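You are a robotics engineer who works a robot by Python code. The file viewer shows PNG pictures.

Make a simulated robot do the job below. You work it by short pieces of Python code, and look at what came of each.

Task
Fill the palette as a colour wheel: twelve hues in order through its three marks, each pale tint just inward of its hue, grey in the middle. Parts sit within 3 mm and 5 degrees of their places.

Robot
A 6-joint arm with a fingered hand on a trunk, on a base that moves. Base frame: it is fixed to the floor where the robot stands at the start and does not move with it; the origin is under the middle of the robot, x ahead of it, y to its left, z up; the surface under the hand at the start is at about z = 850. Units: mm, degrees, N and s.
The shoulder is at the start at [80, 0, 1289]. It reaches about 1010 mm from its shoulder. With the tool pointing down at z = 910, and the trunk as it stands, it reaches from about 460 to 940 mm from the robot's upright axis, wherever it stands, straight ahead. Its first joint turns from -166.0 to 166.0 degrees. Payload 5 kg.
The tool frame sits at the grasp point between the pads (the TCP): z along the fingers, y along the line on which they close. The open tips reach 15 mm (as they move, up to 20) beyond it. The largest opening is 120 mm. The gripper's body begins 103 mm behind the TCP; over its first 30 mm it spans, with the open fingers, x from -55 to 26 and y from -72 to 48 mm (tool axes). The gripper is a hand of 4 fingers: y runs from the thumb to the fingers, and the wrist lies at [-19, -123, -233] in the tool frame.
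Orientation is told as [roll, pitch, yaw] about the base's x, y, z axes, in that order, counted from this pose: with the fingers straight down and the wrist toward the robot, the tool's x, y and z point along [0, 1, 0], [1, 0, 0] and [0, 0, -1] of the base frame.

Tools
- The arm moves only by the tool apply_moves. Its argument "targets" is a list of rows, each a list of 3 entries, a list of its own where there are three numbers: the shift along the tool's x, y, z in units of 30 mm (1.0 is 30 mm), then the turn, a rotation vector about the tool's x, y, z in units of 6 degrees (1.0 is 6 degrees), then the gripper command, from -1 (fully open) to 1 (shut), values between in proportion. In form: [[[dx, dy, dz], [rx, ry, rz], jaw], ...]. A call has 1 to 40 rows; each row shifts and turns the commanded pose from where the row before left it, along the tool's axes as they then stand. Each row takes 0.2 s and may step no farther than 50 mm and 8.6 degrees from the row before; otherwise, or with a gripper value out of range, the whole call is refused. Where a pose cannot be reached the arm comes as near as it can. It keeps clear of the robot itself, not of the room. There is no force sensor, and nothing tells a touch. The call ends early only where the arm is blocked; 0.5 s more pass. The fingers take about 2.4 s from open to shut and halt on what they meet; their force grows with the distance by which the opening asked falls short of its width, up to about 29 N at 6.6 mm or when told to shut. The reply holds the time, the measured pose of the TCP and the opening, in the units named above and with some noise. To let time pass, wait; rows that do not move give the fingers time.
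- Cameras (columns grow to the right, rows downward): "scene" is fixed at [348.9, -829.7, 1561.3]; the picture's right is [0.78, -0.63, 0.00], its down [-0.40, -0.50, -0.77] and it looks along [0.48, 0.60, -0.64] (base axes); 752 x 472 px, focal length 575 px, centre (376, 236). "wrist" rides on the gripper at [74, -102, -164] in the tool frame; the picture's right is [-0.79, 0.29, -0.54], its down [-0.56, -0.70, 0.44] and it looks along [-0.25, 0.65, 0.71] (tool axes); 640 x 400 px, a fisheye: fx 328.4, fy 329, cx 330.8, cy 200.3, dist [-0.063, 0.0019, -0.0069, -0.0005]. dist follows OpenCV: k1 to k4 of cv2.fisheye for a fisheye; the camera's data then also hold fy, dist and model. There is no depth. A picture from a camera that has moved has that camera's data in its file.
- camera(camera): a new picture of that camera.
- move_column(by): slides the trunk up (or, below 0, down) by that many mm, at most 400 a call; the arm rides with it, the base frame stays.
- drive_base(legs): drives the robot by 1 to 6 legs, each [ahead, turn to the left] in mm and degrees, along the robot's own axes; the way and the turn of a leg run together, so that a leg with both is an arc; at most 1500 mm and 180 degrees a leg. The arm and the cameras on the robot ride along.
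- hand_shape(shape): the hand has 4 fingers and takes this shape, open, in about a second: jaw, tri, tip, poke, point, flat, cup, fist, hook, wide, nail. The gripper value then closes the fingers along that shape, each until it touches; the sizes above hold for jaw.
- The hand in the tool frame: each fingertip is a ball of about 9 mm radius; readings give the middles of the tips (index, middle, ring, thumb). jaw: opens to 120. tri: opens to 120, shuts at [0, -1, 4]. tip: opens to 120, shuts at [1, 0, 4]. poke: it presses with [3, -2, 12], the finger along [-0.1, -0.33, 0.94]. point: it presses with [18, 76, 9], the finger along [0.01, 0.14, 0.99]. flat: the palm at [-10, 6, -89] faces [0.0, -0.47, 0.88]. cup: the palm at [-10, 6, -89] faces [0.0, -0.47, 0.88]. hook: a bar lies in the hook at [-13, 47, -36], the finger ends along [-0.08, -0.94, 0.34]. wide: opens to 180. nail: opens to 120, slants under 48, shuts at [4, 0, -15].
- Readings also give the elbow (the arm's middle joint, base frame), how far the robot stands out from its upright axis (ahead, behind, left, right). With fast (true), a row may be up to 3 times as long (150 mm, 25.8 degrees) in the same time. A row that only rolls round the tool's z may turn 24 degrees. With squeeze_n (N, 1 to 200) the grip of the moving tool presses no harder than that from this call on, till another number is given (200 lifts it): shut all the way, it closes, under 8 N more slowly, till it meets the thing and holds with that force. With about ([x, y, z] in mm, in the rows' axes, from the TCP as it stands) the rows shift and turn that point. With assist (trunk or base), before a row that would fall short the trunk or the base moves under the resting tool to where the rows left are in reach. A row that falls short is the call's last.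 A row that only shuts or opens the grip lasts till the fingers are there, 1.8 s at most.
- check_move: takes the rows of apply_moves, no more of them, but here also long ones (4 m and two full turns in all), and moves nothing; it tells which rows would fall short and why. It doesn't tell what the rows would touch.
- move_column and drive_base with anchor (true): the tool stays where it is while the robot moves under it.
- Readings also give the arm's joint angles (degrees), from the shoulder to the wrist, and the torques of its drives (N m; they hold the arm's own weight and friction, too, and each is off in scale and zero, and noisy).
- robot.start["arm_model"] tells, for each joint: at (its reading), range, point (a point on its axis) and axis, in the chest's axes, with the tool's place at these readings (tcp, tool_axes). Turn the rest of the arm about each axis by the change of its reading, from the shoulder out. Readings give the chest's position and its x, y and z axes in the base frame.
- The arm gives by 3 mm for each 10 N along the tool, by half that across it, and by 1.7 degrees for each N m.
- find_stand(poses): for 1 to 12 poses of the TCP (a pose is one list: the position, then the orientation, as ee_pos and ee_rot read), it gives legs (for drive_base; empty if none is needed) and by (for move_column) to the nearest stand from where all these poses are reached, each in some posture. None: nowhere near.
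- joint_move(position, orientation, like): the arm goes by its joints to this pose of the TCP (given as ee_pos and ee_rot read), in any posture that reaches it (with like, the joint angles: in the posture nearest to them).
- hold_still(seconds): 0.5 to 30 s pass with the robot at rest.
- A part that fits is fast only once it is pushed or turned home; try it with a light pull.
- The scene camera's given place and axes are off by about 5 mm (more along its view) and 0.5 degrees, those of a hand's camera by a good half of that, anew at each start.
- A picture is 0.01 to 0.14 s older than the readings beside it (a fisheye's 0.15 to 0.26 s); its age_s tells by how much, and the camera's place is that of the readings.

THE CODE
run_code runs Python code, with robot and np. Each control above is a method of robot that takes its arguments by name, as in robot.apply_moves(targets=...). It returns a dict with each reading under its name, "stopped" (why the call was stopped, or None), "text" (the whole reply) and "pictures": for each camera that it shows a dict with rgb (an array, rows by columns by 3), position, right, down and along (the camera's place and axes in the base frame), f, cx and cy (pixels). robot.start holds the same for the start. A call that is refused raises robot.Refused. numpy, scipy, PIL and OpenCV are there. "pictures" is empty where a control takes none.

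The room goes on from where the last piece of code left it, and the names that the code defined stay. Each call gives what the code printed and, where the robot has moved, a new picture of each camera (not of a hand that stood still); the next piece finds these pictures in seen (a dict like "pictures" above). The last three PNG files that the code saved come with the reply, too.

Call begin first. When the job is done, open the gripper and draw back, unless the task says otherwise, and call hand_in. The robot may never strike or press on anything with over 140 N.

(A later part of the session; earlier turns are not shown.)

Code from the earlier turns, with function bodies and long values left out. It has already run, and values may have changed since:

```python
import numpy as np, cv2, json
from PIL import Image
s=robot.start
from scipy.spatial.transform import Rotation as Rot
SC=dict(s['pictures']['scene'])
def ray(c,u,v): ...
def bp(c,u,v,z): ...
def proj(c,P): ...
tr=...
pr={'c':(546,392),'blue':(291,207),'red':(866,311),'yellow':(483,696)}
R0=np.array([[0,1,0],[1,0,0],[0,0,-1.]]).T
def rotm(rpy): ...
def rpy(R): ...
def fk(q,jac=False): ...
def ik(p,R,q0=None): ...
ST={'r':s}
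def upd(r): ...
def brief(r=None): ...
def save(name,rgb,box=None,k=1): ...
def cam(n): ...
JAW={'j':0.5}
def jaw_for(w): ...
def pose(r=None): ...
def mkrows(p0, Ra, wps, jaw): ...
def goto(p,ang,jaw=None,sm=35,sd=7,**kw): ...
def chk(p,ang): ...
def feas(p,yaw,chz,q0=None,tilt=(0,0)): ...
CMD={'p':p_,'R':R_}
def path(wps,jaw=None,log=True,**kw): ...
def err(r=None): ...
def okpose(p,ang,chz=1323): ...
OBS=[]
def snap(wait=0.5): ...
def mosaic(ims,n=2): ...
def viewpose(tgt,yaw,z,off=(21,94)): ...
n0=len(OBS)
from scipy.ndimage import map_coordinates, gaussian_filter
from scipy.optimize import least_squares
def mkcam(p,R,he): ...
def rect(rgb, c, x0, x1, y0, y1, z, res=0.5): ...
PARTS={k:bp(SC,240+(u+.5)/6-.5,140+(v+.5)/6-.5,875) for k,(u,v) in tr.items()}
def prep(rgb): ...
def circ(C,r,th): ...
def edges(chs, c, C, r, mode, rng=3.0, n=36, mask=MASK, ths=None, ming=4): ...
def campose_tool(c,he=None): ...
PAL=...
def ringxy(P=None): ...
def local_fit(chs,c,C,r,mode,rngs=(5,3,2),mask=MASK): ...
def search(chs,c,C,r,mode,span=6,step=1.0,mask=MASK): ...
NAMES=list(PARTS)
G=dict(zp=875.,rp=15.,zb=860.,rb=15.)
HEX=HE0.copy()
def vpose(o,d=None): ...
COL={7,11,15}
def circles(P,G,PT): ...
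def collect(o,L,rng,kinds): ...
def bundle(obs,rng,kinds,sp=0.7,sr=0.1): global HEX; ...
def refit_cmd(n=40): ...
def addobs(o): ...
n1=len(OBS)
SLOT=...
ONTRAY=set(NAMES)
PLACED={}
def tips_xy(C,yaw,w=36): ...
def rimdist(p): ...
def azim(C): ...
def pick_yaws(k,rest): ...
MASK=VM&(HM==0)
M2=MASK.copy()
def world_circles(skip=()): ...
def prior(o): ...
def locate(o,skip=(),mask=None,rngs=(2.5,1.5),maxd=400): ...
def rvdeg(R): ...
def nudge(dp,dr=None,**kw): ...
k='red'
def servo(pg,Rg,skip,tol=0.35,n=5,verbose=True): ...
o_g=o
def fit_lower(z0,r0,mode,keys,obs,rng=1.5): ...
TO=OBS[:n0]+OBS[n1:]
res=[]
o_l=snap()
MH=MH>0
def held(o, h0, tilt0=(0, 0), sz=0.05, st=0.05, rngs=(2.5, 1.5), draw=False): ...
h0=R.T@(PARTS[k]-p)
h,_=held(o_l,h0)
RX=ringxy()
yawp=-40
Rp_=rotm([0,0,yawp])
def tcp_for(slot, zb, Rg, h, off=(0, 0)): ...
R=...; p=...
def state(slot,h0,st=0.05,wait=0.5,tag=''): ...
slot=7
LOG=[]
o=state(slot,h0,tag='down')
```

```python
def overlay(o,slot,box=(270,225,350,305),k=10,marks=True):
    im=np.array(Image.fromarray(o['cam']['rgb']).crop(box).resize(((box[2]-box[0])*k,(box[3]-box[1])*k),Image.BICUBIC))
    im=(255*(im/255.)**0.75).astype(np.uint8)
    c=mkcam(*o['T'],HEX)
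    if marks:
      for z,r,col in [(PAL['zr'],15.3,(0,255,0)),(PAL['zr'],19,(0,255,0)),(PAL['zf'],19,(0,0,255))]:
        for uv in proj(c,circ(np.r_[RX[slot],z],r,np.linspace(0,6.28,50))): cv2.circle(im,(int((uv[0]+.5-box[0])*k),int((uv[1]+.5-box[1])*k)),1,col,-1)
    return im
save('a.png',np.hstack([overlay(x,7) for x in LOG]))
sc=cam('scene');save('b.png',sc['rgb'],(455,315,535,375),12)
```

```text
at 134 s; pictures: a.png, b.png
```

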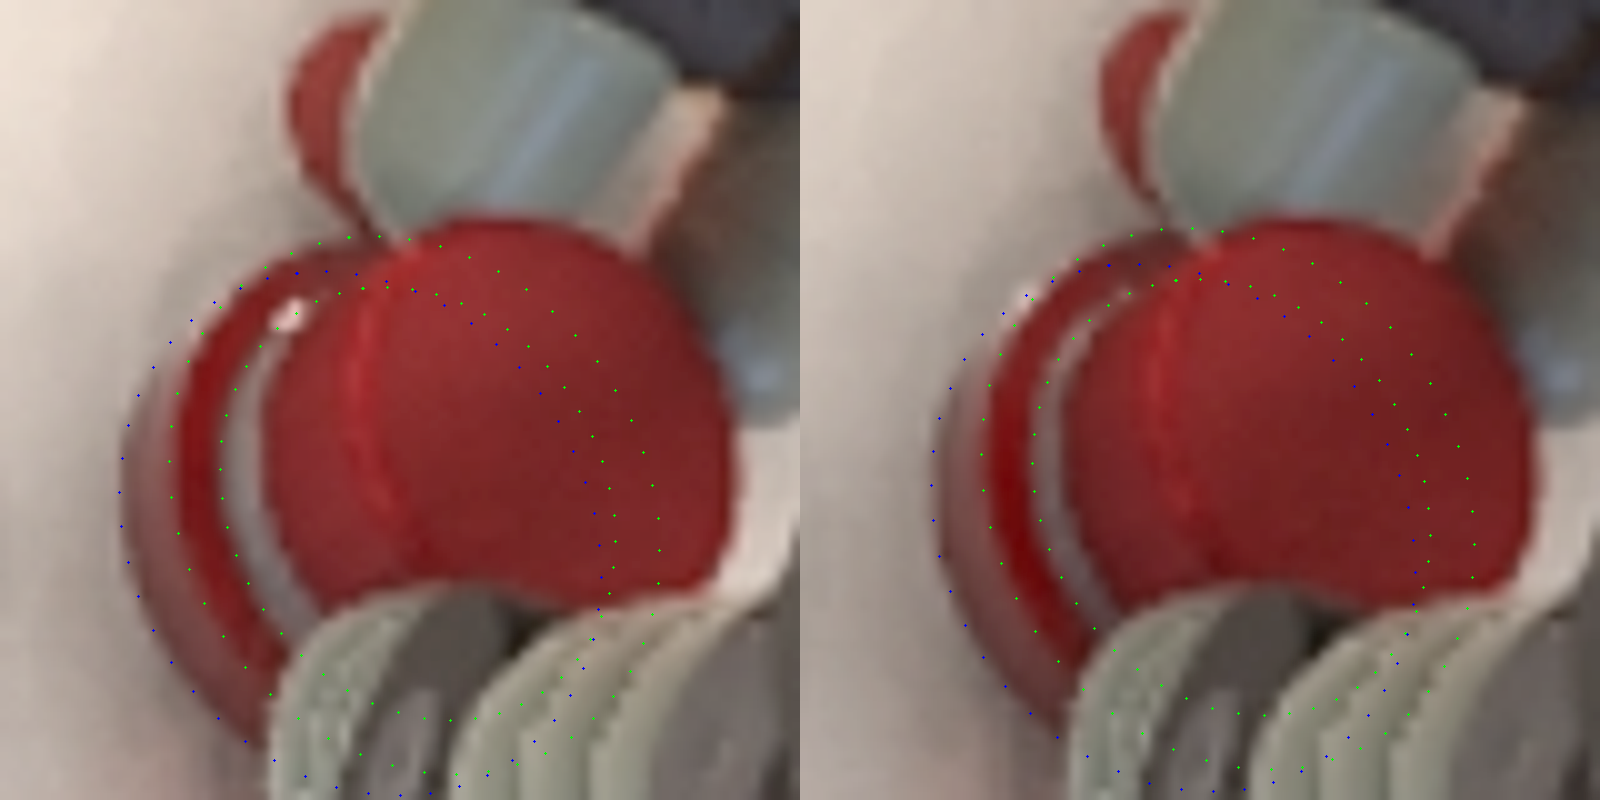

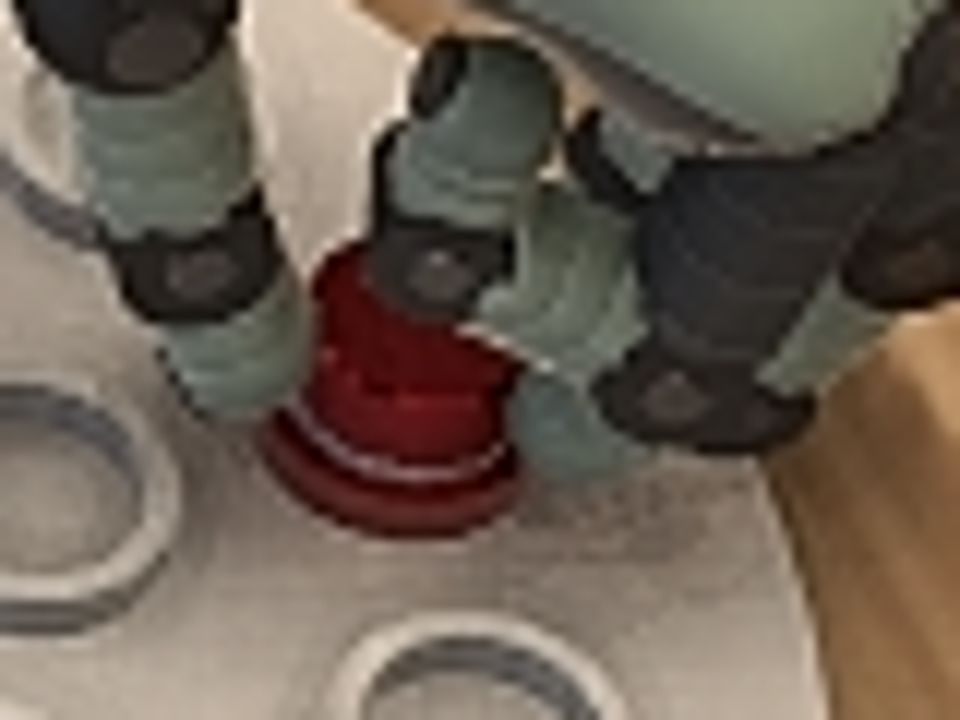

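```python
nudge([0,0,-1.5]); o=state(slot,h0,tag='down2');L2=[o]
def setjaw(w,**kw):
    JAW['j']=jaw_for(w) if w is not None else 1
    return upd(robot.apply_moves(targets=[[[0,0,0],[0,0,0],JAW['j']]]*2,**kw))
r=setjaw(35); print(r['opening'],r['fingertips'])
o=snap();locate(o,skip=(7,));L2.append(o)
nudge([0,0,30],sm=8)
o=snap();locate(o,skip=(7,));L2.append(o)
save('a.png',np.hstack([overlay(x,7,(250,220,350,330),5) for x in L2]))
c=mkcam(*o['T'],HEX)
print(local_fit(o['chs'],c,np.r_[RX[7],PAL['zf']+16],G['rp'],'col',(2,2),mask=MASK),RX[7])
```

```text
down2 e=[ 0.23 -0.22 -1.95] h=[-0.2   1.11 -1.27] tilt=[ 1.8 -0.1] lag=[0.75 0.87 1.84] q=(344, 0.14)(25, 12, 0.17) op=22.9
34.3 [[12.0, 25.7, 4.8], [-11.7, 27.0, 4.2], [-33.1, -9.4, -66.3], [-0.7, -28.5, 4.0]]
(array([ 845.53174673, -496.2233764 ,  875.63657096]), np.float64(0.20024944060158092), 26) [ 844.93596276 -496.04213214]
at 138 s; pictures: scene, wrist, a.png
```

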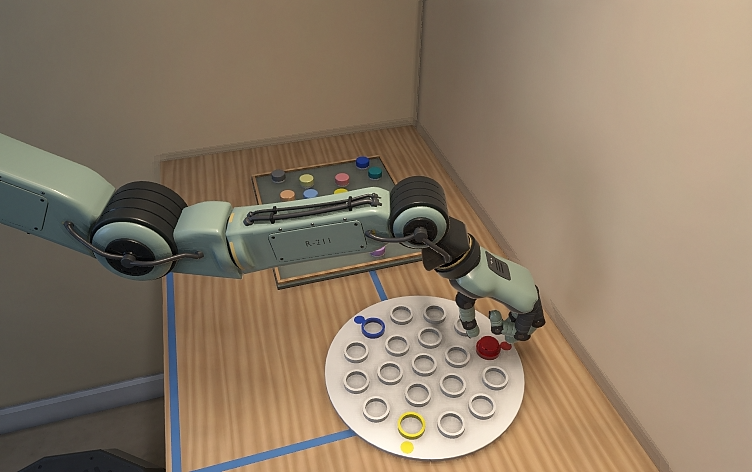

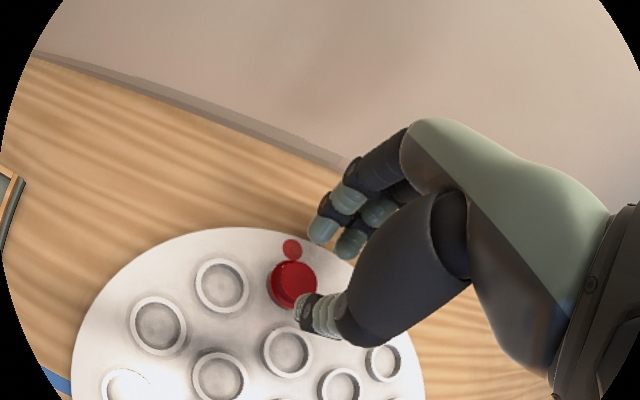

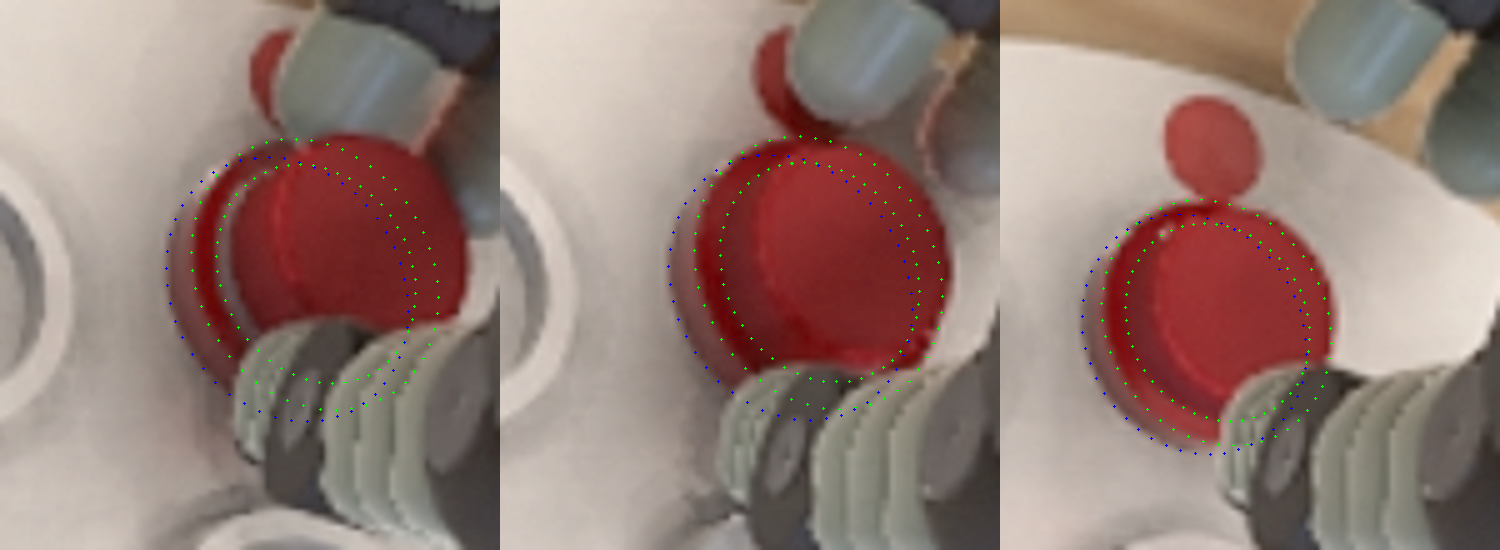

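```python
ZT=PAL['zf']+16.3
PLACED['red']=np.r_[RX[7]+[0.35,-0.1],ZT]
def world_circles(skip=()):
    L={};RX=ringxy()
    for k in ONTRAY:
        if k not in skip: L[('p',k)]=(PARTS[k],G['rp'],'col')
    full={SLOT[k] for k in PLACED}
    for k,C in PLACED.items():
        if k not in skip and SLOT[k] not in skip and C is not None: L[('p',k)]=(C,G['rp'],'col')
    for i,xy in enumerate(RX):
        if i in COL: continue
        L[('fo',i)]=(np.r_[xy,PAL['zf']],PAL['rfo'],1)
        if i in full or i in skip:
            L[('rn',i)]=(np.r_[xy,PAL['zr']],PAL['rout'],-1); continue
        L[('ri',i)]=(np.r_[xy,PAL['zr']],PAL['rin'],1);L[('ro',i)]=(np.r_[xy,PAL['zr']],PAL['rout'],-1)
        L[('fi',i)]=(np.r_[xy,PAL['zf']],PAL['rfi'],-1)
    L[('disc',0)]=(np.r_[PAL['c'],PAL['zf']],PAL['Rd'],'col')
    return L
def locate(o,skip=(),mask=None,rngs=(2.5,1.5),maxd=400):
    mask=M2 if mask is None else mask
    if 'chs' not in o: o['chs']=prep(o['cam']['rgb'])
    p0,R0_=prior(o);d=np.zeros(6);L=world_circles(skip)
    P=lambda d:(p0+d[:3],Rot.from_rotvec(np.radians(d[3:])).as_matrix()@R0_)
    for rg in rngs:
        c=mkcam(*P(d),HEX);X=[];UV=[];NN=[];W=[]
        for key,(C,r,mode) in L.items():
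            v=C-c['position']
            if v@c['along']<50 or np.linalg.norm(v)>maxd: continue
            az=np.arctan2(v[1],v[0]); inc=np.hypot(v[0],v[1])/abs(v[2]);ths=None
            if key[0]=='disc': ths=az+np.linspace(-2,2,120)
            if key[0]=='fi': ths=az+np.linspace(-.8,.8,9)
            if key[0]=='fo': ths=az+np.pi+np.linspace(-.8,.8,9)
            if key[0]=='rn': ths=az+np.pi+np.linspace(-1.3,1.3,14)
            if key[0] in('fi','fo') and inc<0.5: continue
            th,uv,nn,g=edges(o['chs'],c,C,r,mode,rg,ths=ths,n=30,mask=mask)
            if len(th)>=5: X.append(circ(C,r,th));UV.append(uv);NN.append(nn);W.append(np.full(len(th),0.6 if key[0]=='p' and key[1] in PLACED else 1))
        if not X: o['T']=P(d);o['dd']=d;o['sd']=np.ones(3)*.37;o['q']=(0,0);return o['T']
        X,UV,NN,W=map(np.concatenate,(X,UV,NN,W))
        raw=lambda d:((proj(mkcam(*P(d),HEX),X)-UV)*NN).sum(1)
        def f(d):
            e=raw(d); return np.r_[np.sign(e)*np.sqrt(np.log1p((e/0.4)**2))*0.6*W,d[:3]/0.4,d[3:]/0.06]
        so=least_squares(f,d,max_nfev=15);d=so.x
    o['T']=P(d);o['dd']=d;o['q']=(len(X),round(float(np.median(np.abs(raw(d)))),2));o['sd']=np.sqrt(np.diag(np.linalg.inv(so.jac.T@so.jac)))[:3]
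    return o['T']
HAND=np.array([-0.2,1.5,0.2]);ZS=945
CUR={}
def travel(p,yaw):
    p=np.array(p,float);wps=[]
    if CMD['p'][2]<ZS-1: wps.append((np.r_[CMD['p'][:2],ZS],CMD['R'],15,5))
    wps.append((np.r_[p[:2],ZS],rotm([0,0,yaw]),35,6)); wps.append((p,rotm([0,0,yaw]),12,5))
    return path(wps)
def pick(k,yaw=None,w=36,hz=None):
    if yaw is None: yaw=pick_yaws(k,ONTRAY)[0][1]
    H=HAND.copy()
    if hz is not None: H[2]=hz
    Rg=rotm([0,0,yaw]);pg=PARTS[k]-Rg@H
    print('PICK',k,'yaw',yaw)
    JAW['j']=jaw_for(w)
    travel(pg+[0,0,18],yaw)
    o=snap();p,R=locate(o,skip=(k,))
    f=local_fit(o['chs'],mkcam(p,R,HEX),PARTS[k],G['rp'],'col',(2.5,2),mask=MASK)
    if f is not None:
        dd=f[0]-PARTS[k]
        if np.linalg.norm(dd)>1.2: print('part is off by',dd); CUR['o']=o; raise RuntimeError('moved')
    e=pg+[0,0,18]-p; print('  hover err',e.round(2),o['q'],'op',ST['r']['opening'])
    nudge(e*0.7+[0,0,-18+0.5],sm=5)
    for it in range(4):
        o=snap();p,R=locate(o,skip=(k,));e=pg-p; print('  err',e.round(2),o['q'])
        if (np.hypot(*e[:2])<0.9 and abs(e[2])<0.7) or it==3: break
        nudge(e*0.7)
    setjaw(None,squeeze_n=6)
    o=snap();p,R=locate(o,skip=(k,));h0=R.T@(PARTS[k]-p)
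    h,_=held(o,h0,draw=True);CUR.update(k=k,og=o)
    op=ST['r']['opening']
    print('  gripped op',op,'h0',h0.round(2),'h',h.round(2),o['hq'],ST['r']['fingertips'])
    if not 20<op<28 or o['hq'][2]>0.5 or np.abs(h-h0).max()>2: raise RuntimeError('grip')
    CUR['h']=h
    nudge([0,0,8]);ONTRAY.discard(k)
    o=snap();h2,_=held(o,h,draw=True);CUR['ol']=o;print('  lifted h',h2.round(2),o['hq'],'op',ST['r']['opening'])
    if np.abs(h2-h).max()>1.2 or o['hq'][2]>0.5: raise RuntimeError('slip')
def place_yaw(slot):
    C=RX[slot];out=[]
    for dy in range(-30,31,3):
        yaw=round(azim(C))+dy;T=tips_xy(C,yaw,35)
        cl=min([np.linalg.norm(t-RX[SLOT[j]])-24 for t in T for j in PLACED]+[99])
        cr=min([np.linalg.norm(t-RX[j])-19 for t in T for j in range(19) if j!=slot])
        if okpose([C[0],C[1],880],yaw) and okpose([C[0],C[1],ZS],yaw): out.append((min(cl,7)+0.3*min(cr,12)-abs(dy)*0.04,yaw,round(cl,1)))
    return sorted(out)[::-1][0][1:]
def align(slot,h0,zb=1.3,tol=0.28,n=9,o=None):
    o=o or state(slot,h0)
    for it in range(n):
        e=o['e']
        if np.hypot(*e[:2])<tol+0.02*it and 0.2<e[2]<2.2: break
        g=0.85 if np.hypot(*e[:2])>0.6 else 0.7
        nudge([-e[0]*g,-e[1]*g,(zb-e[2])*(1 if e[2]>3 else 0.6)]); o=state(slot,h0)
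    return o
def approach():
    k=CUR['k'];slot=SLOT[k];yaw,cl=place_yaw(slot);print('PLACE',k,slot,'yaw',yaw,'clear',cl)
    Rg=rotm([0,0,yaw]);travel(tcp_for(slot,6,Rg,CUR['h']),yaw)
    o=state(slot,CUR['h'])
    if np.abs(o['h']-CUR['h']).max()>1.5 or o['hq'][2]>0.5: CUR['o']=o; raise RuntimeError('slip')
    CUR['oa']=align(slot,CUR['h'],o=o)
def insert():
    k=CUR['k'];slot=SLOT[k];oa=CUR['oa'];e=oa['e'];h0=CUR['h']
    depth=1.9+h0[2]+1.28
    nudge([0,0,-e[2]-min(2.0,depth-0.3)],sm=1.5);o=state(slot,h0,tag='in');CUR['oi']=o
    dh=np.linalg.norm(o['h']-oa['h'])
    if dh<0.5 and o['e'][2]>-min(2.0,depth-0.6):
        nudge([0,0,-1.2]);o=state(slot,h0,tag='in2');CUR['oi']=o;dh=np.linalg.norm(o['h']-oa['h'])
    ok=dh<0.6 and o['e'][2]<-1.3 and np.hypot(*o['e'][:2])<0.9
    print('  inserted?',ok,'dh',round(dh,2))
    return ok
def release():
    k=CUR['k'];slot=SLOT[k]
    setjaw(35);nudge([0,0,30],sm=8)
    o=snap();p,R=locate(o,skip=(slot,));CUR['or']=o
    c=mkcam(p,R,HEX);f=local_fit(o['chs'],c,np.r_[RX[slot],ZT],G['rp'],'col',(2.5,2),mask=MASK)
    d=f[0][:2]-RX[slot] if f else np.array([9.,9])
    print('  released: top off',d.round(2),f[1:] if f else None,o['q'])
    PLACED[k]=np.r_[RX[slot]+d*min(1,0.5/np.linalg.norm(d)),ZT]
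    return np.linalg.norm(d)<1.0
def show():
    slot=SLOT[CUR['k']]
    return np.hstack([overlay(CUR[x],slot,(260,220,350,320),4,False) for x in ('og','oa','oi','or') if x in CUR])
pick('t_violet');approach();ok=insert()
if ok: release()
save('a.png',show())
```

```text
PICK t_violet yaw -18
  hover err [-1.17  1.68 -0.12] (548, 0.14) op 35.0
  err [ 0.54 -1.72 -0.68] (518, 0.14)
  err [ 0.33 -0.26 -0.64] (508, 0.15)
  gripped op 22.9 h0 [-0.4   1.69  1.04] h [-0.8   0.66  1.04] (21, 6, 0.18) [[11.1, 18.6, 5.2], [-10.6, 19.0, 4.0], [-34.3, -6.2, -73.5], [-0.3, -22.0, 2.8]]
  lifted h [-1.28  0.68  1.04] (25, 6, 0.24) op 22.1
PLACE t_violet 6 yaw -38 clear 40.7
   e=[-0.46  0.27  5.68] h=[-0.69  1.5   1.04] tilt=[ 0.8 -0. ] lag=[-1.12  0.7  -0.31] q=(443, 0.14)(21, 11, 0.23) op=22.1
   e=[ 0.24 -0.41  1.84] h=[-0.71  1.6   1.04] tilt=[ 0.6 -0.4] lag=[-0.8   0.28  0.23] q=(431, 0.15)(21, 10, 0.21) op=22.1
   e=[ 0.36 -0.64  1.23] h=[-0.76  1.61  1.04] tilt=[ 0.  -0.4] lag=[-0.49 -0.19 -0.06] q=(448, 0.14)(19, 11, 0.2) op=22.1
   e=[0.24 0.72 0.91] h=[-0.71  1.61  1.04] tilt=[-0.2 -0.8] lag=[-0.33  0.59 -0.42] q=(451, 0.13)(21, 12, 0.21) op=22.1
   e=[ 0.26 -0.08  1.76] h=[-0.32  1.89  1.04] tilt=[-2.5  2.7] lag=[-0.58  0.27  0.19] q=(440, 0.14)(22, 13, 0.22) op=22.4
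  in e=[ 0.8   0.2  -2.41] h=[-0.51  1.69  1.04] tilt=[-4.1 -1.2] lag=[ 0.23  0.57 -0.22] q=(443, 0.15)(23, 10, 0.41) op=22.6
  inserted? True dh 0.27
  released: top off [ 0.56 -0.14] (np.float64(0.3569100831327827), 25) (449, 0.14)
at 162 s; pictures: scene, wrist, a.png
```

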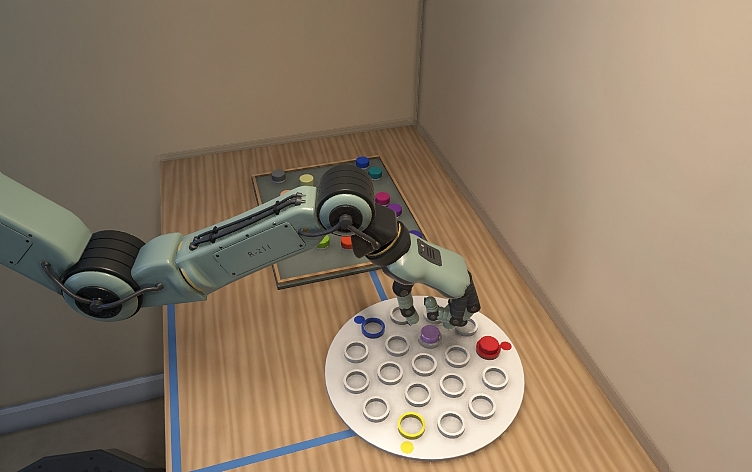

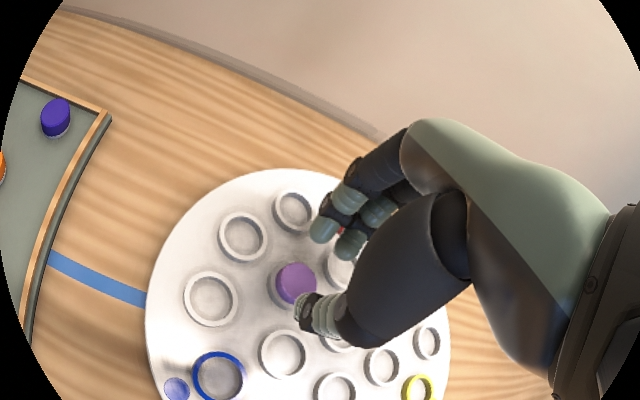

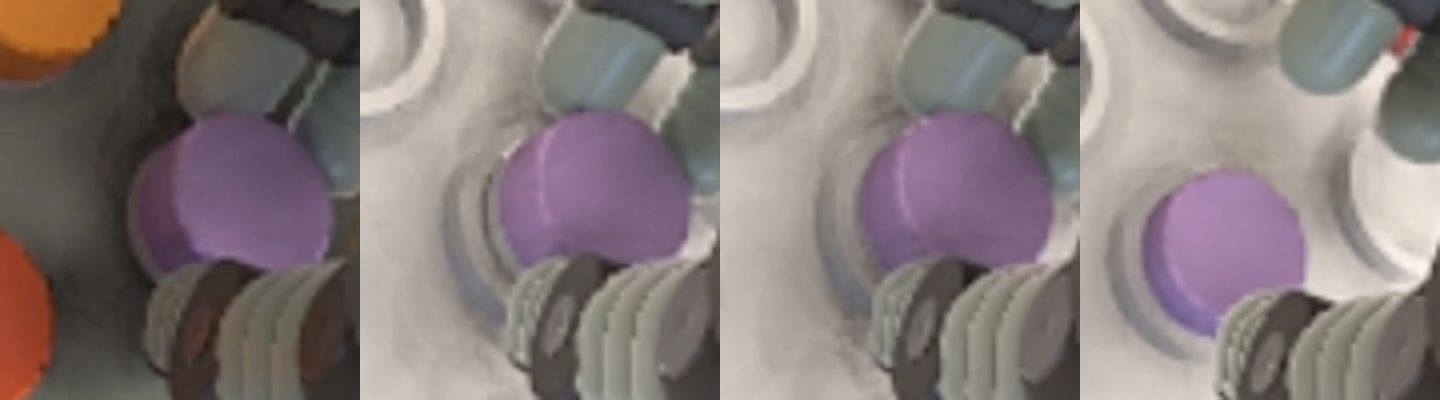

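```python
SM=np.ones((472,752),bool)
chs0=prep(s['pictures']['scene']['rgb'])
def scam(d):
    Rc=Rot.from_matrix(np.array([SC['right'],SC['down'],SC['along']]).T).as_matrix();Rc=Rot.from_rotvec(np.radians(d[3:])).as_matrix()@Rc
    return dict(position=SC['position']+d[:3],right=Rc[:,0],down=Rc[:,1],along=Rc[:,2],f=SC['f'],cx=SC['cx'],cy=SC['cy'])
X=np.array([PARTS[k_] for k_ in NAMES]+[np.r_[RX[i],PAL['zr']] for i in (0,15,7,11)])
UV=np.array([(240+(tr[k_][0]+.5)/6-.5,140+(tr[k_][1]+.5)/6-.5) for k_ in NAMES]+[(315+(u+.5)/5-.5,285+(v+.5)/5-.5) for u,v in pr.values()])
d=least_squares(lambda d:np.r_[(proj(scam(d),X)-UV).ravel()/0.3,d[:3]/8,d[3:]/.5],np.zeros(6)).x
for it in range(2):
    c=scam(d);X=[];UV=[];NN=[]
    L=[(PARTS[k_],G['rp'],'col') for k_ in NAMES]+[(np.r_[RX[i],PAL['zr']],15.25,1) for i in range(19) if i not in COL]+[(np.r_[RX[i],PAL['zr']],19,-1) for i in range(19) if i not in COL]
    for C,r,m in L:
        th,uv,nn,g=edges(chs0,c,C,r,m,1.2,n=24,mask=SM);X.append(circ(C,r,th));UV.append(uv);NN.append(nn)
    X,UV,NN=map(np.concatenate,(X,UV,NN))
    so=least_squares(lambda d:np.r_[((proj(scam(d),X)-UV)*NN).sum(1),d[:3]/30,d[3:]/2],d,loss='cauchy',f_scale=.3);d=so.x
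print(d.round(2),np.median(np.abs(so.fun)))
SCC=scam(d)
def scene_check(keys=None,sc=None):
    sc=sc or cam('scene');ch=prep(sc['rgb']);out={}
    for k_ in keys or PLACED:
        f=local_fit(ch,SCC,np.r_[RX[SLOT[k_]],ZT],G['rp'],'col',(2,1.5),mask=SM)
        out[k_]=None if f is None else ((f[0][:2]-RX[SLOT[k_]]).round(1).tolist(),round(float(f[1]),2))
    return out,sc
def chroma(o):
    rgb=o['cam']['rgb'].astype(np.float32)
    col=rgb[255:275,318:335].reshape(-1,3).mean(0);u=col-col.mean()
    if np.linalg.norm(u)<0.12*col.mean(): return None
    u/=np.linalg.norm(u)
    return gaussian_filter(rgb@u,0.5)
def held(o,h0,tilt0=(0,0),sz=0.05,st=0.05,rngs=(2.5,1.5),draw=False):
    if 'chs' not in o: o['chs']=prep(o['cam']['rgb'])
    ch=chroma(o);chs,mode=(o['chs'],'col') if ch is None else ([ch],-1)
    def camof(x):
        Rp=Rot.from_rotvec(np.radians([x[3],x[4],0])).as_matrix()@R0.T
        return mkcam(-Rp.T@x[:3],Rp.T,HEX)
    x0=np.r_[h0,tilt0];x=x0.copy()
    for rg in rngs:
        c=camof(x);az=np.arctan2(-c['position'][1],-c['position'][0]);X=[];UV=[];NN=[]
        for z,r,ths in [(0,G['rp'],az+np.linspace(-1.65,1.65,34)),(-12,14.77,az+np.pi+np.linspace(-1.35,1.35,24))]:
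            th,uv,nn,g=edges(chs,c,[0,0,z],r,mode,rg,ths=ths,mask=MH,ming=2.0)
            X.append(circ([0,0,z],r,th));UV.append(uv);NN.append(nn)
        n1_,n2_=len(X[0]),len(X[1])
        X,UV,NN=map(np.concatenate,(X,UV,NN))
        raw=lambda x:((proj(camof(x),X)-UV)*NN).sum(1)
        def f(x):
            e=raw(x);return np.r_[np.sign(e)*np.sqrt(np.log1p((e/0.5)**2))*0.8,(x[:2]-x0[:2])/3,(x[2]-x0[2])/sz,(x[3:]-x0[3:])/st]
        so=least_squares(f,x,max_nfev=20);x=so.x
    o['hq']=(n1_,n2_,round(float(np.median(np.abs(raw(x)))),2)) if len(X) else (0,0,9)
    if draw:
        im=np.array(Image.fromarray(o['cam']['rgb']).crop((280,220,370,320)).resize((360,400),Image.BICUBIC))
        im=(255*(im/255.)**0.7).astype(np.uint8)
        for uv in UV: cv2.circle(im,(int((uv[0]+.5-280)*4),int((uv[1]+.5-220)*4)),1,(0,255,255),-1)
        for z,r in [(0,14.72),(-12,14.77)]:
            for uv in proj(camof(x),circ([0,0,z],r,np.linspace(0,6.28,70))): im[np.clip(int((uv[1]+.5-220)*4),0,399),np.clip(int((uv[0]+.5-280)*4),0,359)]=255
        o['him']=im
    return x[:3],x[3:]
for x in ('og','ol','oa','oi'): print(x,held(CUR[x],CUR['h'],draw=True)[0].round(2),CUR[x]['hq'],held(CUR[x],CUR['h'],st=4)[1].round(1))
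for oo in (o_g,o_l,LOG[0],LOG[1]): print(held(oo,h0,draw=True)[0].round(2),oo['hq'],held(oo,h0,st=4)[1].round(1))
res,sc=scene_check();print(res)
save('a.png',np.hstack([CUR[x]['him'] for x in ('og','ol','oa','oi')]))
save('b.png',sc['rgb'],(390,305,520,385),9)
```

```text
[-3.18 -1.63  6.87 -0.34 -0.09 -0.1 ] 0.09945840190051838
og [-0.69  0.96  1.04] (26, 12, 0.2) [ 0.1 -2.6]
ol [-0.99  1.26  1.04] (26, 12, 0.18) [-1.2 -0.7]
oa [-0.31  1.73  1.04] (27, 13, 0.1) [-0.6  0.3]
oi [-0.84  1.7   1.04] (27, 13, 0.2) [-0.5 -1.6]
[-0.41  1.56 -1.28] (27, 13, 0.16) [ 0.6 -0.6]
[-0.18  1.49 -1.28] (27, 13, 0.15) [ 0.9 -0.3]
[-0.3   1.11 -1.27] (27, 13, 0.16) [ 1.8 -0.7]
[-0.44  1.13 -1.27] (27, 12, 0.32) [2.5 1.3]
{'red': ([0.6, 0.4], 0.1), 't_violet': ([0.8, 0.1], 0.31)}
at 162 s; pictures: a.png, b.png
```

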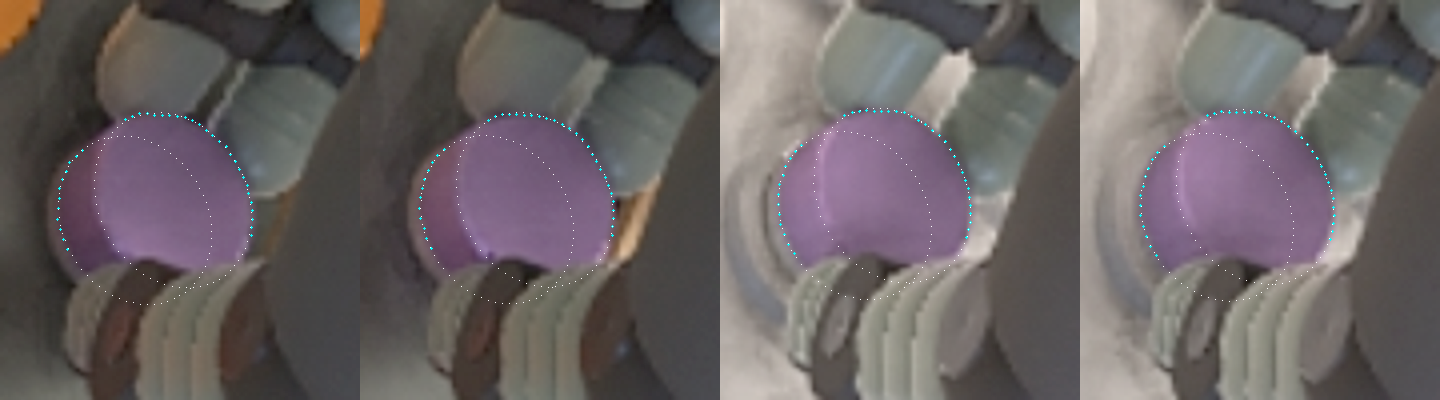

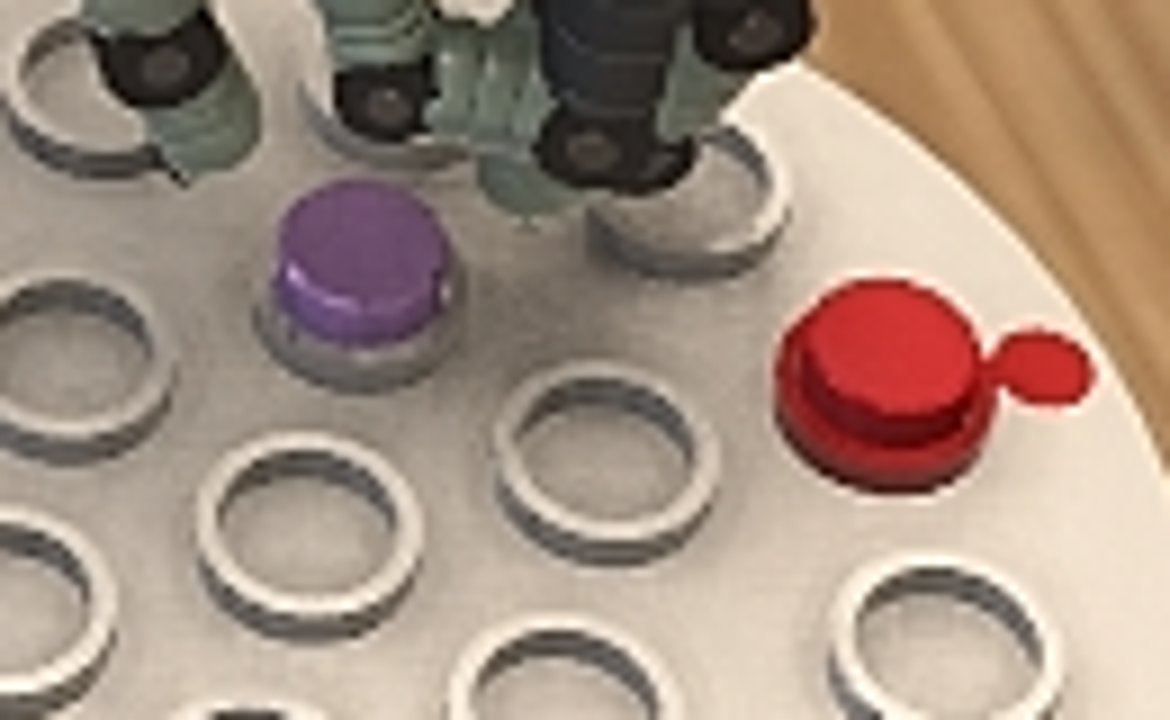

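```python
ZT=876.6
for k_ in PLACED: PLACED[k_]=np.r_[RX[SLOT[k_]]+[0.2,0],ZT]
def run(keys,**kw):
    rows=[]
    try:
        for k_ in keys:
            CUR.clear();pick(k_,**kw);approach();ok=insert()
            if ok: ok=release()
            im=show();rows.append(np.pad(im,((0,0),(0,1440-im.shape[1]),(0,0))))
            if not ok: print('NOT OK',k_);break
    finally:
        if rows: save('a.png',np.vstack(rows))
run(['vermilion','orange'])
```

```text
PICK vermilion yaw -4
  hover err [ 0.36  0.64 -0.25] (504, 0.17) op 36.6
  err [-0.02 -0.28 -1.38] (460, 0.17)
  err [ 0.13 -0.16 -0.27] (473, 0.16)
  gripped op 22.3 h0 [-0.39  1.45 -0.14] h [-0.99  0.26 -0.14] (26, 12, 0.09) [[10.7, 19.5, 4.9], [-10.9, 17.8, 5.3], [-34.4, -7.5, -75.6], [0.4, -22.5, 3.1]]
  lifted h [-1.02  0.29 -0.14] (26, 12, 0.09) op 22.1
PLACE vermilion 8 yaw -41 clear 28.2
   e=[-2.23 -0.02  5.71] h=[-1.18  0.1  -0.14] tilt=[0.2 0.7] lag=[-1.98  0.05 -0.29] q=(404, 0.14)(26, 12, 0.11) op=19.2
   e=[-0.35 -0.04  2.72] h=[-1.2   0.09 -0.14] tilt=[0.1 0.8] lag=[-1.97  0.02  1.13] q=(422, 0.15)(26, 12, 0.11) op=19.2
   e=[0.09 0.16 1.5 ] h=[-0.65  0.14 -0.14] tilt=[-1.2 -0.7] lag=[-2.17 -0.17  0.76] q=(416, 0.15)(26, 12, 0.11) op=19.9
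  in e=[ 0.79  0.29 -2.34] h=[-0.92 -0.08 -0.14] tilt=[ 0.7 -1.8] lag=[-1.13  0.02  0.42] q=(401, 0.16)(26, 12, 0.08) op=20.2
  inserted? True dh 0.34
  released: top off [0.49 0.33] (np.float64(0.13662337908336264), 25) (436, 0.15)
PICK orange yaw -14
  hover err [-0.79 -0.05 -0.56] (383, 0.14) op 32.7
  err [ 1.22  0.57 -0.29] (379, 0.16)
  err [ 0.44 -0.16 -0.33] (383, 0.15)
  gripped op 19.8 h0 [-0.25  2.04  0.35] h [-1.13  0.56  0.34] (26, 12, 0.17) [[11.0, 18.6, 5.1], [-10.3, 18.7, 3.6], [-32.7, -6.6, -77.4], [-1.1, -22.5, 4.2]]
Traceback (most recent call last):
  File "code33", line 14, in <module>
    run(['vermilion','orange'])
    ~~~^^^^^^^^^^^^^^^^^^^^^^^^
  File "code33", line 8, in run
    CUR.clear();pick(k_,**kw);approach();ok=insert()
                ~~~~^^^^^^^^^
  File "code31", line 77, in pick
    if not 20<op<28 or o['hq'][2]>0.5 or np.abs(h-h0).max()>2: raise RuntimeError('grip')
                                                               ^^^^^^^^^^^^^^^^^^^^^^^^^^
RuntimeError: grip
at 193 s; pictures: scene, wrist, a.png
```

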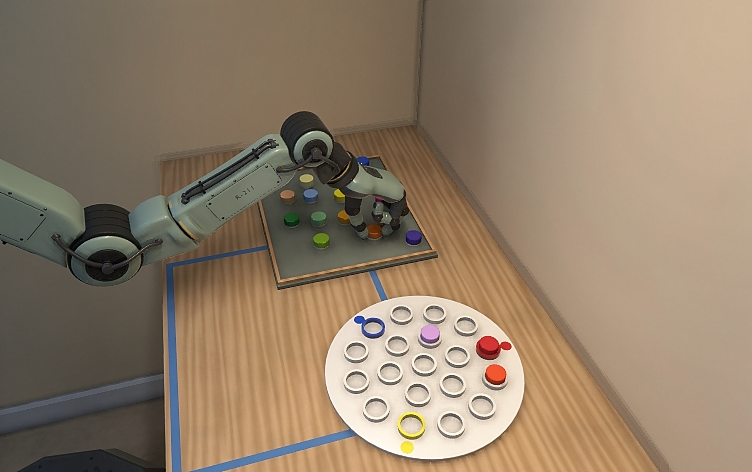

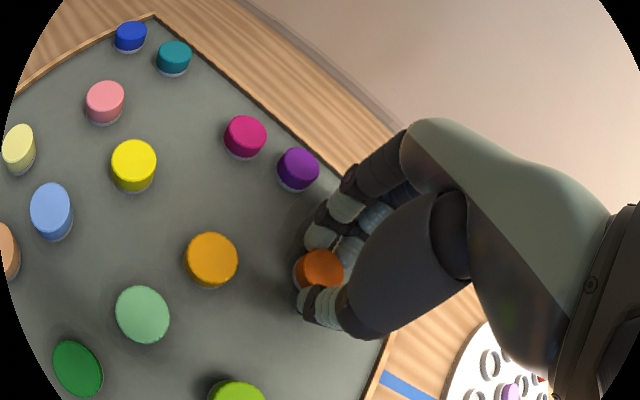

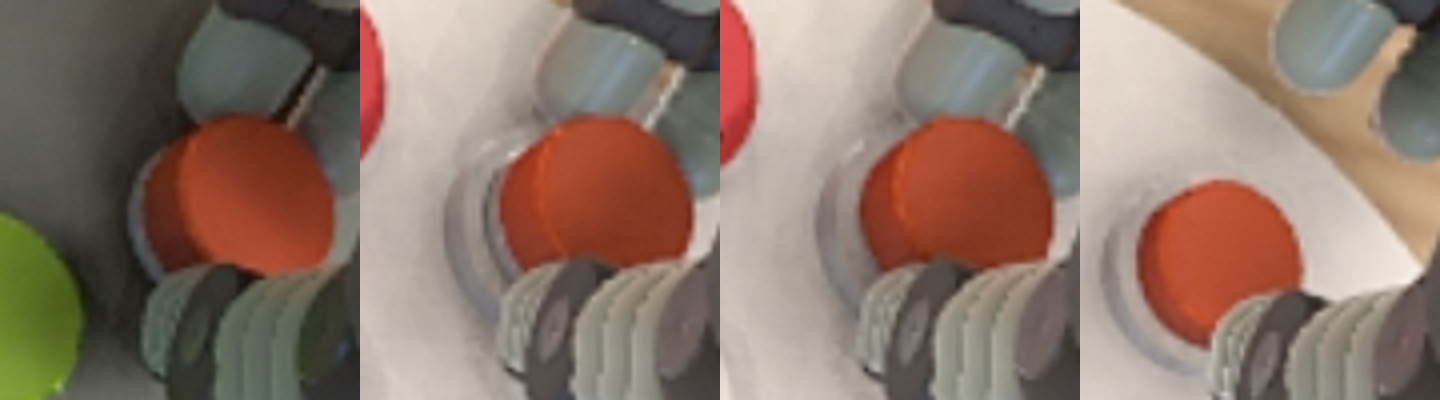

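```python
HAND=np.array([-0.6,1.0,0.3])
def lift():
    k=CUR['k'];h=CUR['h']
    nudge([0,0,8]);ONTRAY.discard(k)
    o=snap();h2,_=held(o,h,draw=True);CUR['ol']=o;print('  lifted h',h2.round(2),o['hq'],'op',ST['r']['opening'])
    if np.abs(h2-h).max()>1.2 or o['hq'][2]>0.5: raise RuntimeError('slip')
def pick(k,yaw=None,w=36,hz=None):
    if yaw is None: yaw=pick_yaws(k,ONTRAY)[0][1]
    H=HAND.copy()
    if hz is not None: H[2]=hz
    Rg=rotm([0,0,yaw]);pg=PARTS[k]-Rg@H
    print('PICK',k,'yaw',yaw)
    if abs(JAW['j']-jaw_for(w))>1e-6: setjaw(w)
    travel(pg+[0,0,18],yaw)
    o=snap();p,R=locate(o,skip=(k,))
    f=local_fit(o['chs'],mkcam(p,R,HEX),PARTS[k],G['rp'],'col',(2.5,2),mask=MASK)
    if f is not None:
        dd=f[0]-PARTS[k]
        if np.linalg.norm(dd)>1.2: print('part is off by',dd); CUR['o']=o; raise RuntimeError('moved')
    e=pg+[0,0,18]-p; print('  hover err',e.round(2),o['q'],'op',ST['r']['opening'])
    nudge(e*0.5+[0,0,-18+0.2],sm=5)
    for it in range(4):
        o=snap();p,R=locate(o,skip=(k,));e=pg-p; print('  err',e.round(2),o['q'])
        if (np.hypot(*e[:2])<0.9 and abs(e[2])<0.7) or it==3: break
        nudge(e*0.7)
    setjaw(None,squeeze_n=6)
    o=snap();p,R=locate(o,skip=(k,));h0=R.T@(PARTS[k]-p)
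    h,_=held(o,h0,draw=True);CUR.update(k=k,og=o,h=h)
    op=ST['r']['opening']
    print('  gripped op',op,'h0',h0.round(2),'h',h.round(2),o['hq'])
    if not 17<op<29 or o['hq'][2]>0.5 or np.abs(h-h0).max()>2.5: raise RuntimeError('grip')
    lift()
def release():
    k=CUR['k'];slot=SLOT[k]
    setjaw(36);nudge([0,0,30],sm=8)
    o=snap();p,R=locate(o,skip=(slot,));CUR['or']=o
    c=mkcam(p,R,HEX);f=local_fit(o['chs'],c,np.r_[RX[slot],ZT],G['rp'],'col',(2.5,2),mask=MASK)
    d=f[0][:2]-RX[slot] if f else np.array([9.,9])
    print('  released: top off',d.round(2),np.round(f[1:],2) if f else None,o['q'])
    PLACED[k]=np.r_[RX[slot]+d*min(0.7,0.4/np.linalg.norm(d)),ZT]
    return np.linalg.norm(d)<1.0
CUR['h']=np.array([-1.13,0.56,0.34]);lift();approach();ok=insert()
if ok: ok=release()
save('b.png',show())
if ok: run(['lime','amber'])
```

```text
lifted h [-1.12  0.53  0.34] (26, 12, 0.13) op 19.8
PLACE orange 9 yaw -45 clear 15.8
   e=[-0.46  0.91  5.94] h=[-0.97  0.98  0.34] tilt=[ 0.5 -0.6] lag=[-0.88  1.15 -0.06] q=(667, 0.15)(27, 12, 0.12) op=21.5
   e=[ 0.51 -1.68  1.1 ] h=[-0.99  0.97  0.34] tilt=[ 0.5 -0.5] lag=[-0.28 -0.66 -0.26] q=(656, 0.15)(27, 12, 0.11) op=21.5
   e=[ 0.31 -0.4   1.72] h=[-1.06  0.87  0.34] tilt=[-0.2  0.4] lag=[ 0.06 -0.83  0.23] q=(656, 0.15)(26, 12, 0.11) op=21.5
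   e=[-0.38 -0.08  1.28] h=[-1.07  0.87  0.34] tilt=[-0.2  0.1] lag=[-0.38 -0.77  0.05] q=(654, 0.16)(26, 12, 0.11) op=21.5
   e=[0.38 0.53 1.1 ] h=[-1.06  0.89  0.34] tilt=[-0.3  0.5] lag=[ 0.09 -0.21 -0.15] q=(655, 0.15)(26, 12, 0.11) op=21.5
   e=[-0.96  0.44  1.37] h=[-0.77  0.57  0.34] tilt=[-1.9  0.5] lag=[-0.92 -0.28  0.01] q=(650, 0.15)(26, 13, 0.12) op=18.8
   e=[ 1.19 -0.13  1.91] h=[-0.76  0.57  0.34] tilt=[-1.9  0.4] lag=[ 0.42 -0.49  0.59] q=(660, 0.15)(26, 13, 0.1) op=18.8
   e=[-0.25 -0.42  0.61] h=[-0.76  0.54  0.34] tilt=[-1.7  0.3] lag=[-0.01 -0.91 -0.34] q=(662, 0.15)(26, 13, 0.11) op=18.8
   e=[-0.25  0.68  1.22] h=[-0.78  0.54  0.34] tilt=[-1.8  0.2] lag=[-0.16 -0.08 -0.15] q=(660, 0.16)(26, 12, 0.11) op=18.8
   e=[ 0.79 -0.34  0.96] h=[-0.81  0.78  0.34] tilt=[-1.4  0.1] lag=[ 0.53 -0.34 -0.45] q=(658, 0.16)(26, 12, 0.14) op=21.0
  in e=[-0.23  0.19 -2.1 ] h=[-0.95  0.95  0.34] tilt=[-0.4  1.3] lag=[-0.53  0.42 -0.55] q=(651, 0.16)(26, 13, 0.12) op=21.1
  inserted? True dh 0.22
  released: top off [0.07 0.26] [ 0.16 26.  ] (681, 0.15)
PICK lime yaw -12
  hover err [ 0.52 -0.03 -0.56] (417, 0.18) op 35.6
  err [-0.05 -1.55 -0.28] (370, 0.18)
  err [ 0.68  0.2  -0.18] (369, 0.17)
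  gripped op 22.3 h0 [-0.31  1.67  0.55] h [1.6  2.31 0.56] (29, 14, 0.14)
  lifted h [1.63 2.29 0.56] (29, 14, 0.12) op 22.3
PLACE lime 12 yaw -65 clear 98.5
   e=[-0.33 -1.49  5.5 ] h=[1.51 3.19 0.55] tilt=[ 0.9 -2.2] lag=[-0.6  -0.67 -0.49] q=(1041, 0.13)(30, 13, 0.09) op=23.5
   e=[ 0.2  -0.01  2.14] h=[1.47 3.21 0.55] tilt=[ 0.5 -2.5] lag=[-0.32 -0.42  0.35] q=(1052, 0.14)(30, 13, 0.11) op=23.5
  in e=[ 0.14  0.4  -0.62] h=[1.59 3.09 0.56] tilt=[1.9 1.5] lag=[-0.46 -0.14  1.73] q=(1074, 0.14)(30, 14, 0.13) op=22.3
  in2 e=[ 0.07 -0.22 -1.46] h=[1.37 3.1  0.56] tilt=[2.7 2.1] lag=[-0.34 -0.67  2.08] q=(1077, 0.13)(29, 14, 0.12) op=24.3
  inserted? True dh 0.15
  released: top off [0.44 0.08] [ 0.13 28.  ] (979, 0.12)
PICK amber yaw 2
  hover err [-0.15  2.07 -0.52] (294, 0.16) op 36.1
  err [ 0.84 -1.56 -0.84] (295, 0.18)
  err [ 0.59  0.02 -0.82] (291, 0.16)
  err [-0.24  0.4   1.15] (293, 0.18)
  err [-0.02 -0.97  0.26] (295, 0.17)
  gripped op 22.4 h0 [-1.53  0.94  0.48] h [-1.33 -0.65  0.48] (25, 12, 0.1)
  lifted h [-1.78 -0.86  0.48] (25, 11, 0.12) op 21.8
PLACE amber 10 yaw -59 clear 9.1
   e=[-0.01 -0.39  5.35] h=[-1.66 -0.75  0.48] tilt=[-0.6  1.1] lag=[ 0.3  -0.37 -0.65] q=(740, 0.15)(25, 12, 0.13) op=21.0
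   e=[-0.58 -0.31  1.42] h=[-1.66 -0.75  0.48] tilt=[-0.3  0.7] lag=[-0.27 -0.55 -0.53] q=(731, 0.16)(25, 12, 0.15) op=21.0
   e=[0.11 0.35 1.19] h=[-1.68 -0.73  0.48] tilt=[-0.3  0.8] lag=[-0.05 -0.12 -0.69] q=(734, 0.16)(25, 12, 0.12) op=21.0
   e=[-0.71  0.83  1.76] h=[-1.66 -0.75  0.48] tilt=[-0.2  0.8] lag=[-0.81  0.57 -0.18] q=(737, 0.15)(25, 12, 0.14) op=21.0
   e=[-0.27 -0.36  0.38] h=[-1.68 -0.76  0.48] tilt=[-0.3  0.7] lag=[-0.95  0.08 -1.28] q=(733, 0.17)(25, 12, 0.15) op=21.0
   e=[0.39 0.3  1.24] h=[-1.67 -0.74  0.48] tilt=[-0.8  0.9] lag=[-0.5   0.51 -0.97] q=(730, 0.16)(25, 12, 0.11) op=21.0
   e=[0.73 0.31 1.21] h=[-1.34 -0.57  0.48] tilt=[0.4 1.3] lag=[-0.25  0.71 -1.04] q=(731, 0.16)(25, 12, 0.12) op=21.2
   e=[-0.08  0.79  1.66] h=[-1.33 -0.59  0.48] tilt=[0.7 1.1] lag=[-0.44  1.43 -0.64] q=(733, 0.15)(25, 12, 0.14) op=21.2
   e=[ 0.25 -0.88  1.66] h=[-1.33 -0.58  0.48] tilt=[0.5 1. ] lag=[-0.19  0.44 -0.42] q=(731, 0.15)(25, 12, 0.12) op=21.2
   e=[-0.57 -0.41  1.16] h=[-1.32 -0.6   0.48] tilt=[0.8 1.3] lag=[-0.8   0.14 -0.7 ] q=(731, 0.16)(25, 12, 0.13) op=21.2
  in e=[-0.53 -0.01  0.02] h=[-1.25 -0.51  0.48] tilt=[ 0.7 -0.3] lag=[-0.86  0.58  1.31] q=(731, 0.16)(25, 12, 0.07) op=21.3
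  in2 e=[-0.32 -0.29 -0.51] h=[-1.12 -0.47  0.48] tilt=[ 0.9 -2.2] lag=[-0.79  0.28  1.98] q=(728, 0.16)(26, 11, 0.08) op=22.2
  inserted? False dh 0.23
NOT OK amber
at 267 s; pictures: scene, wrist, b.png, a.png
```

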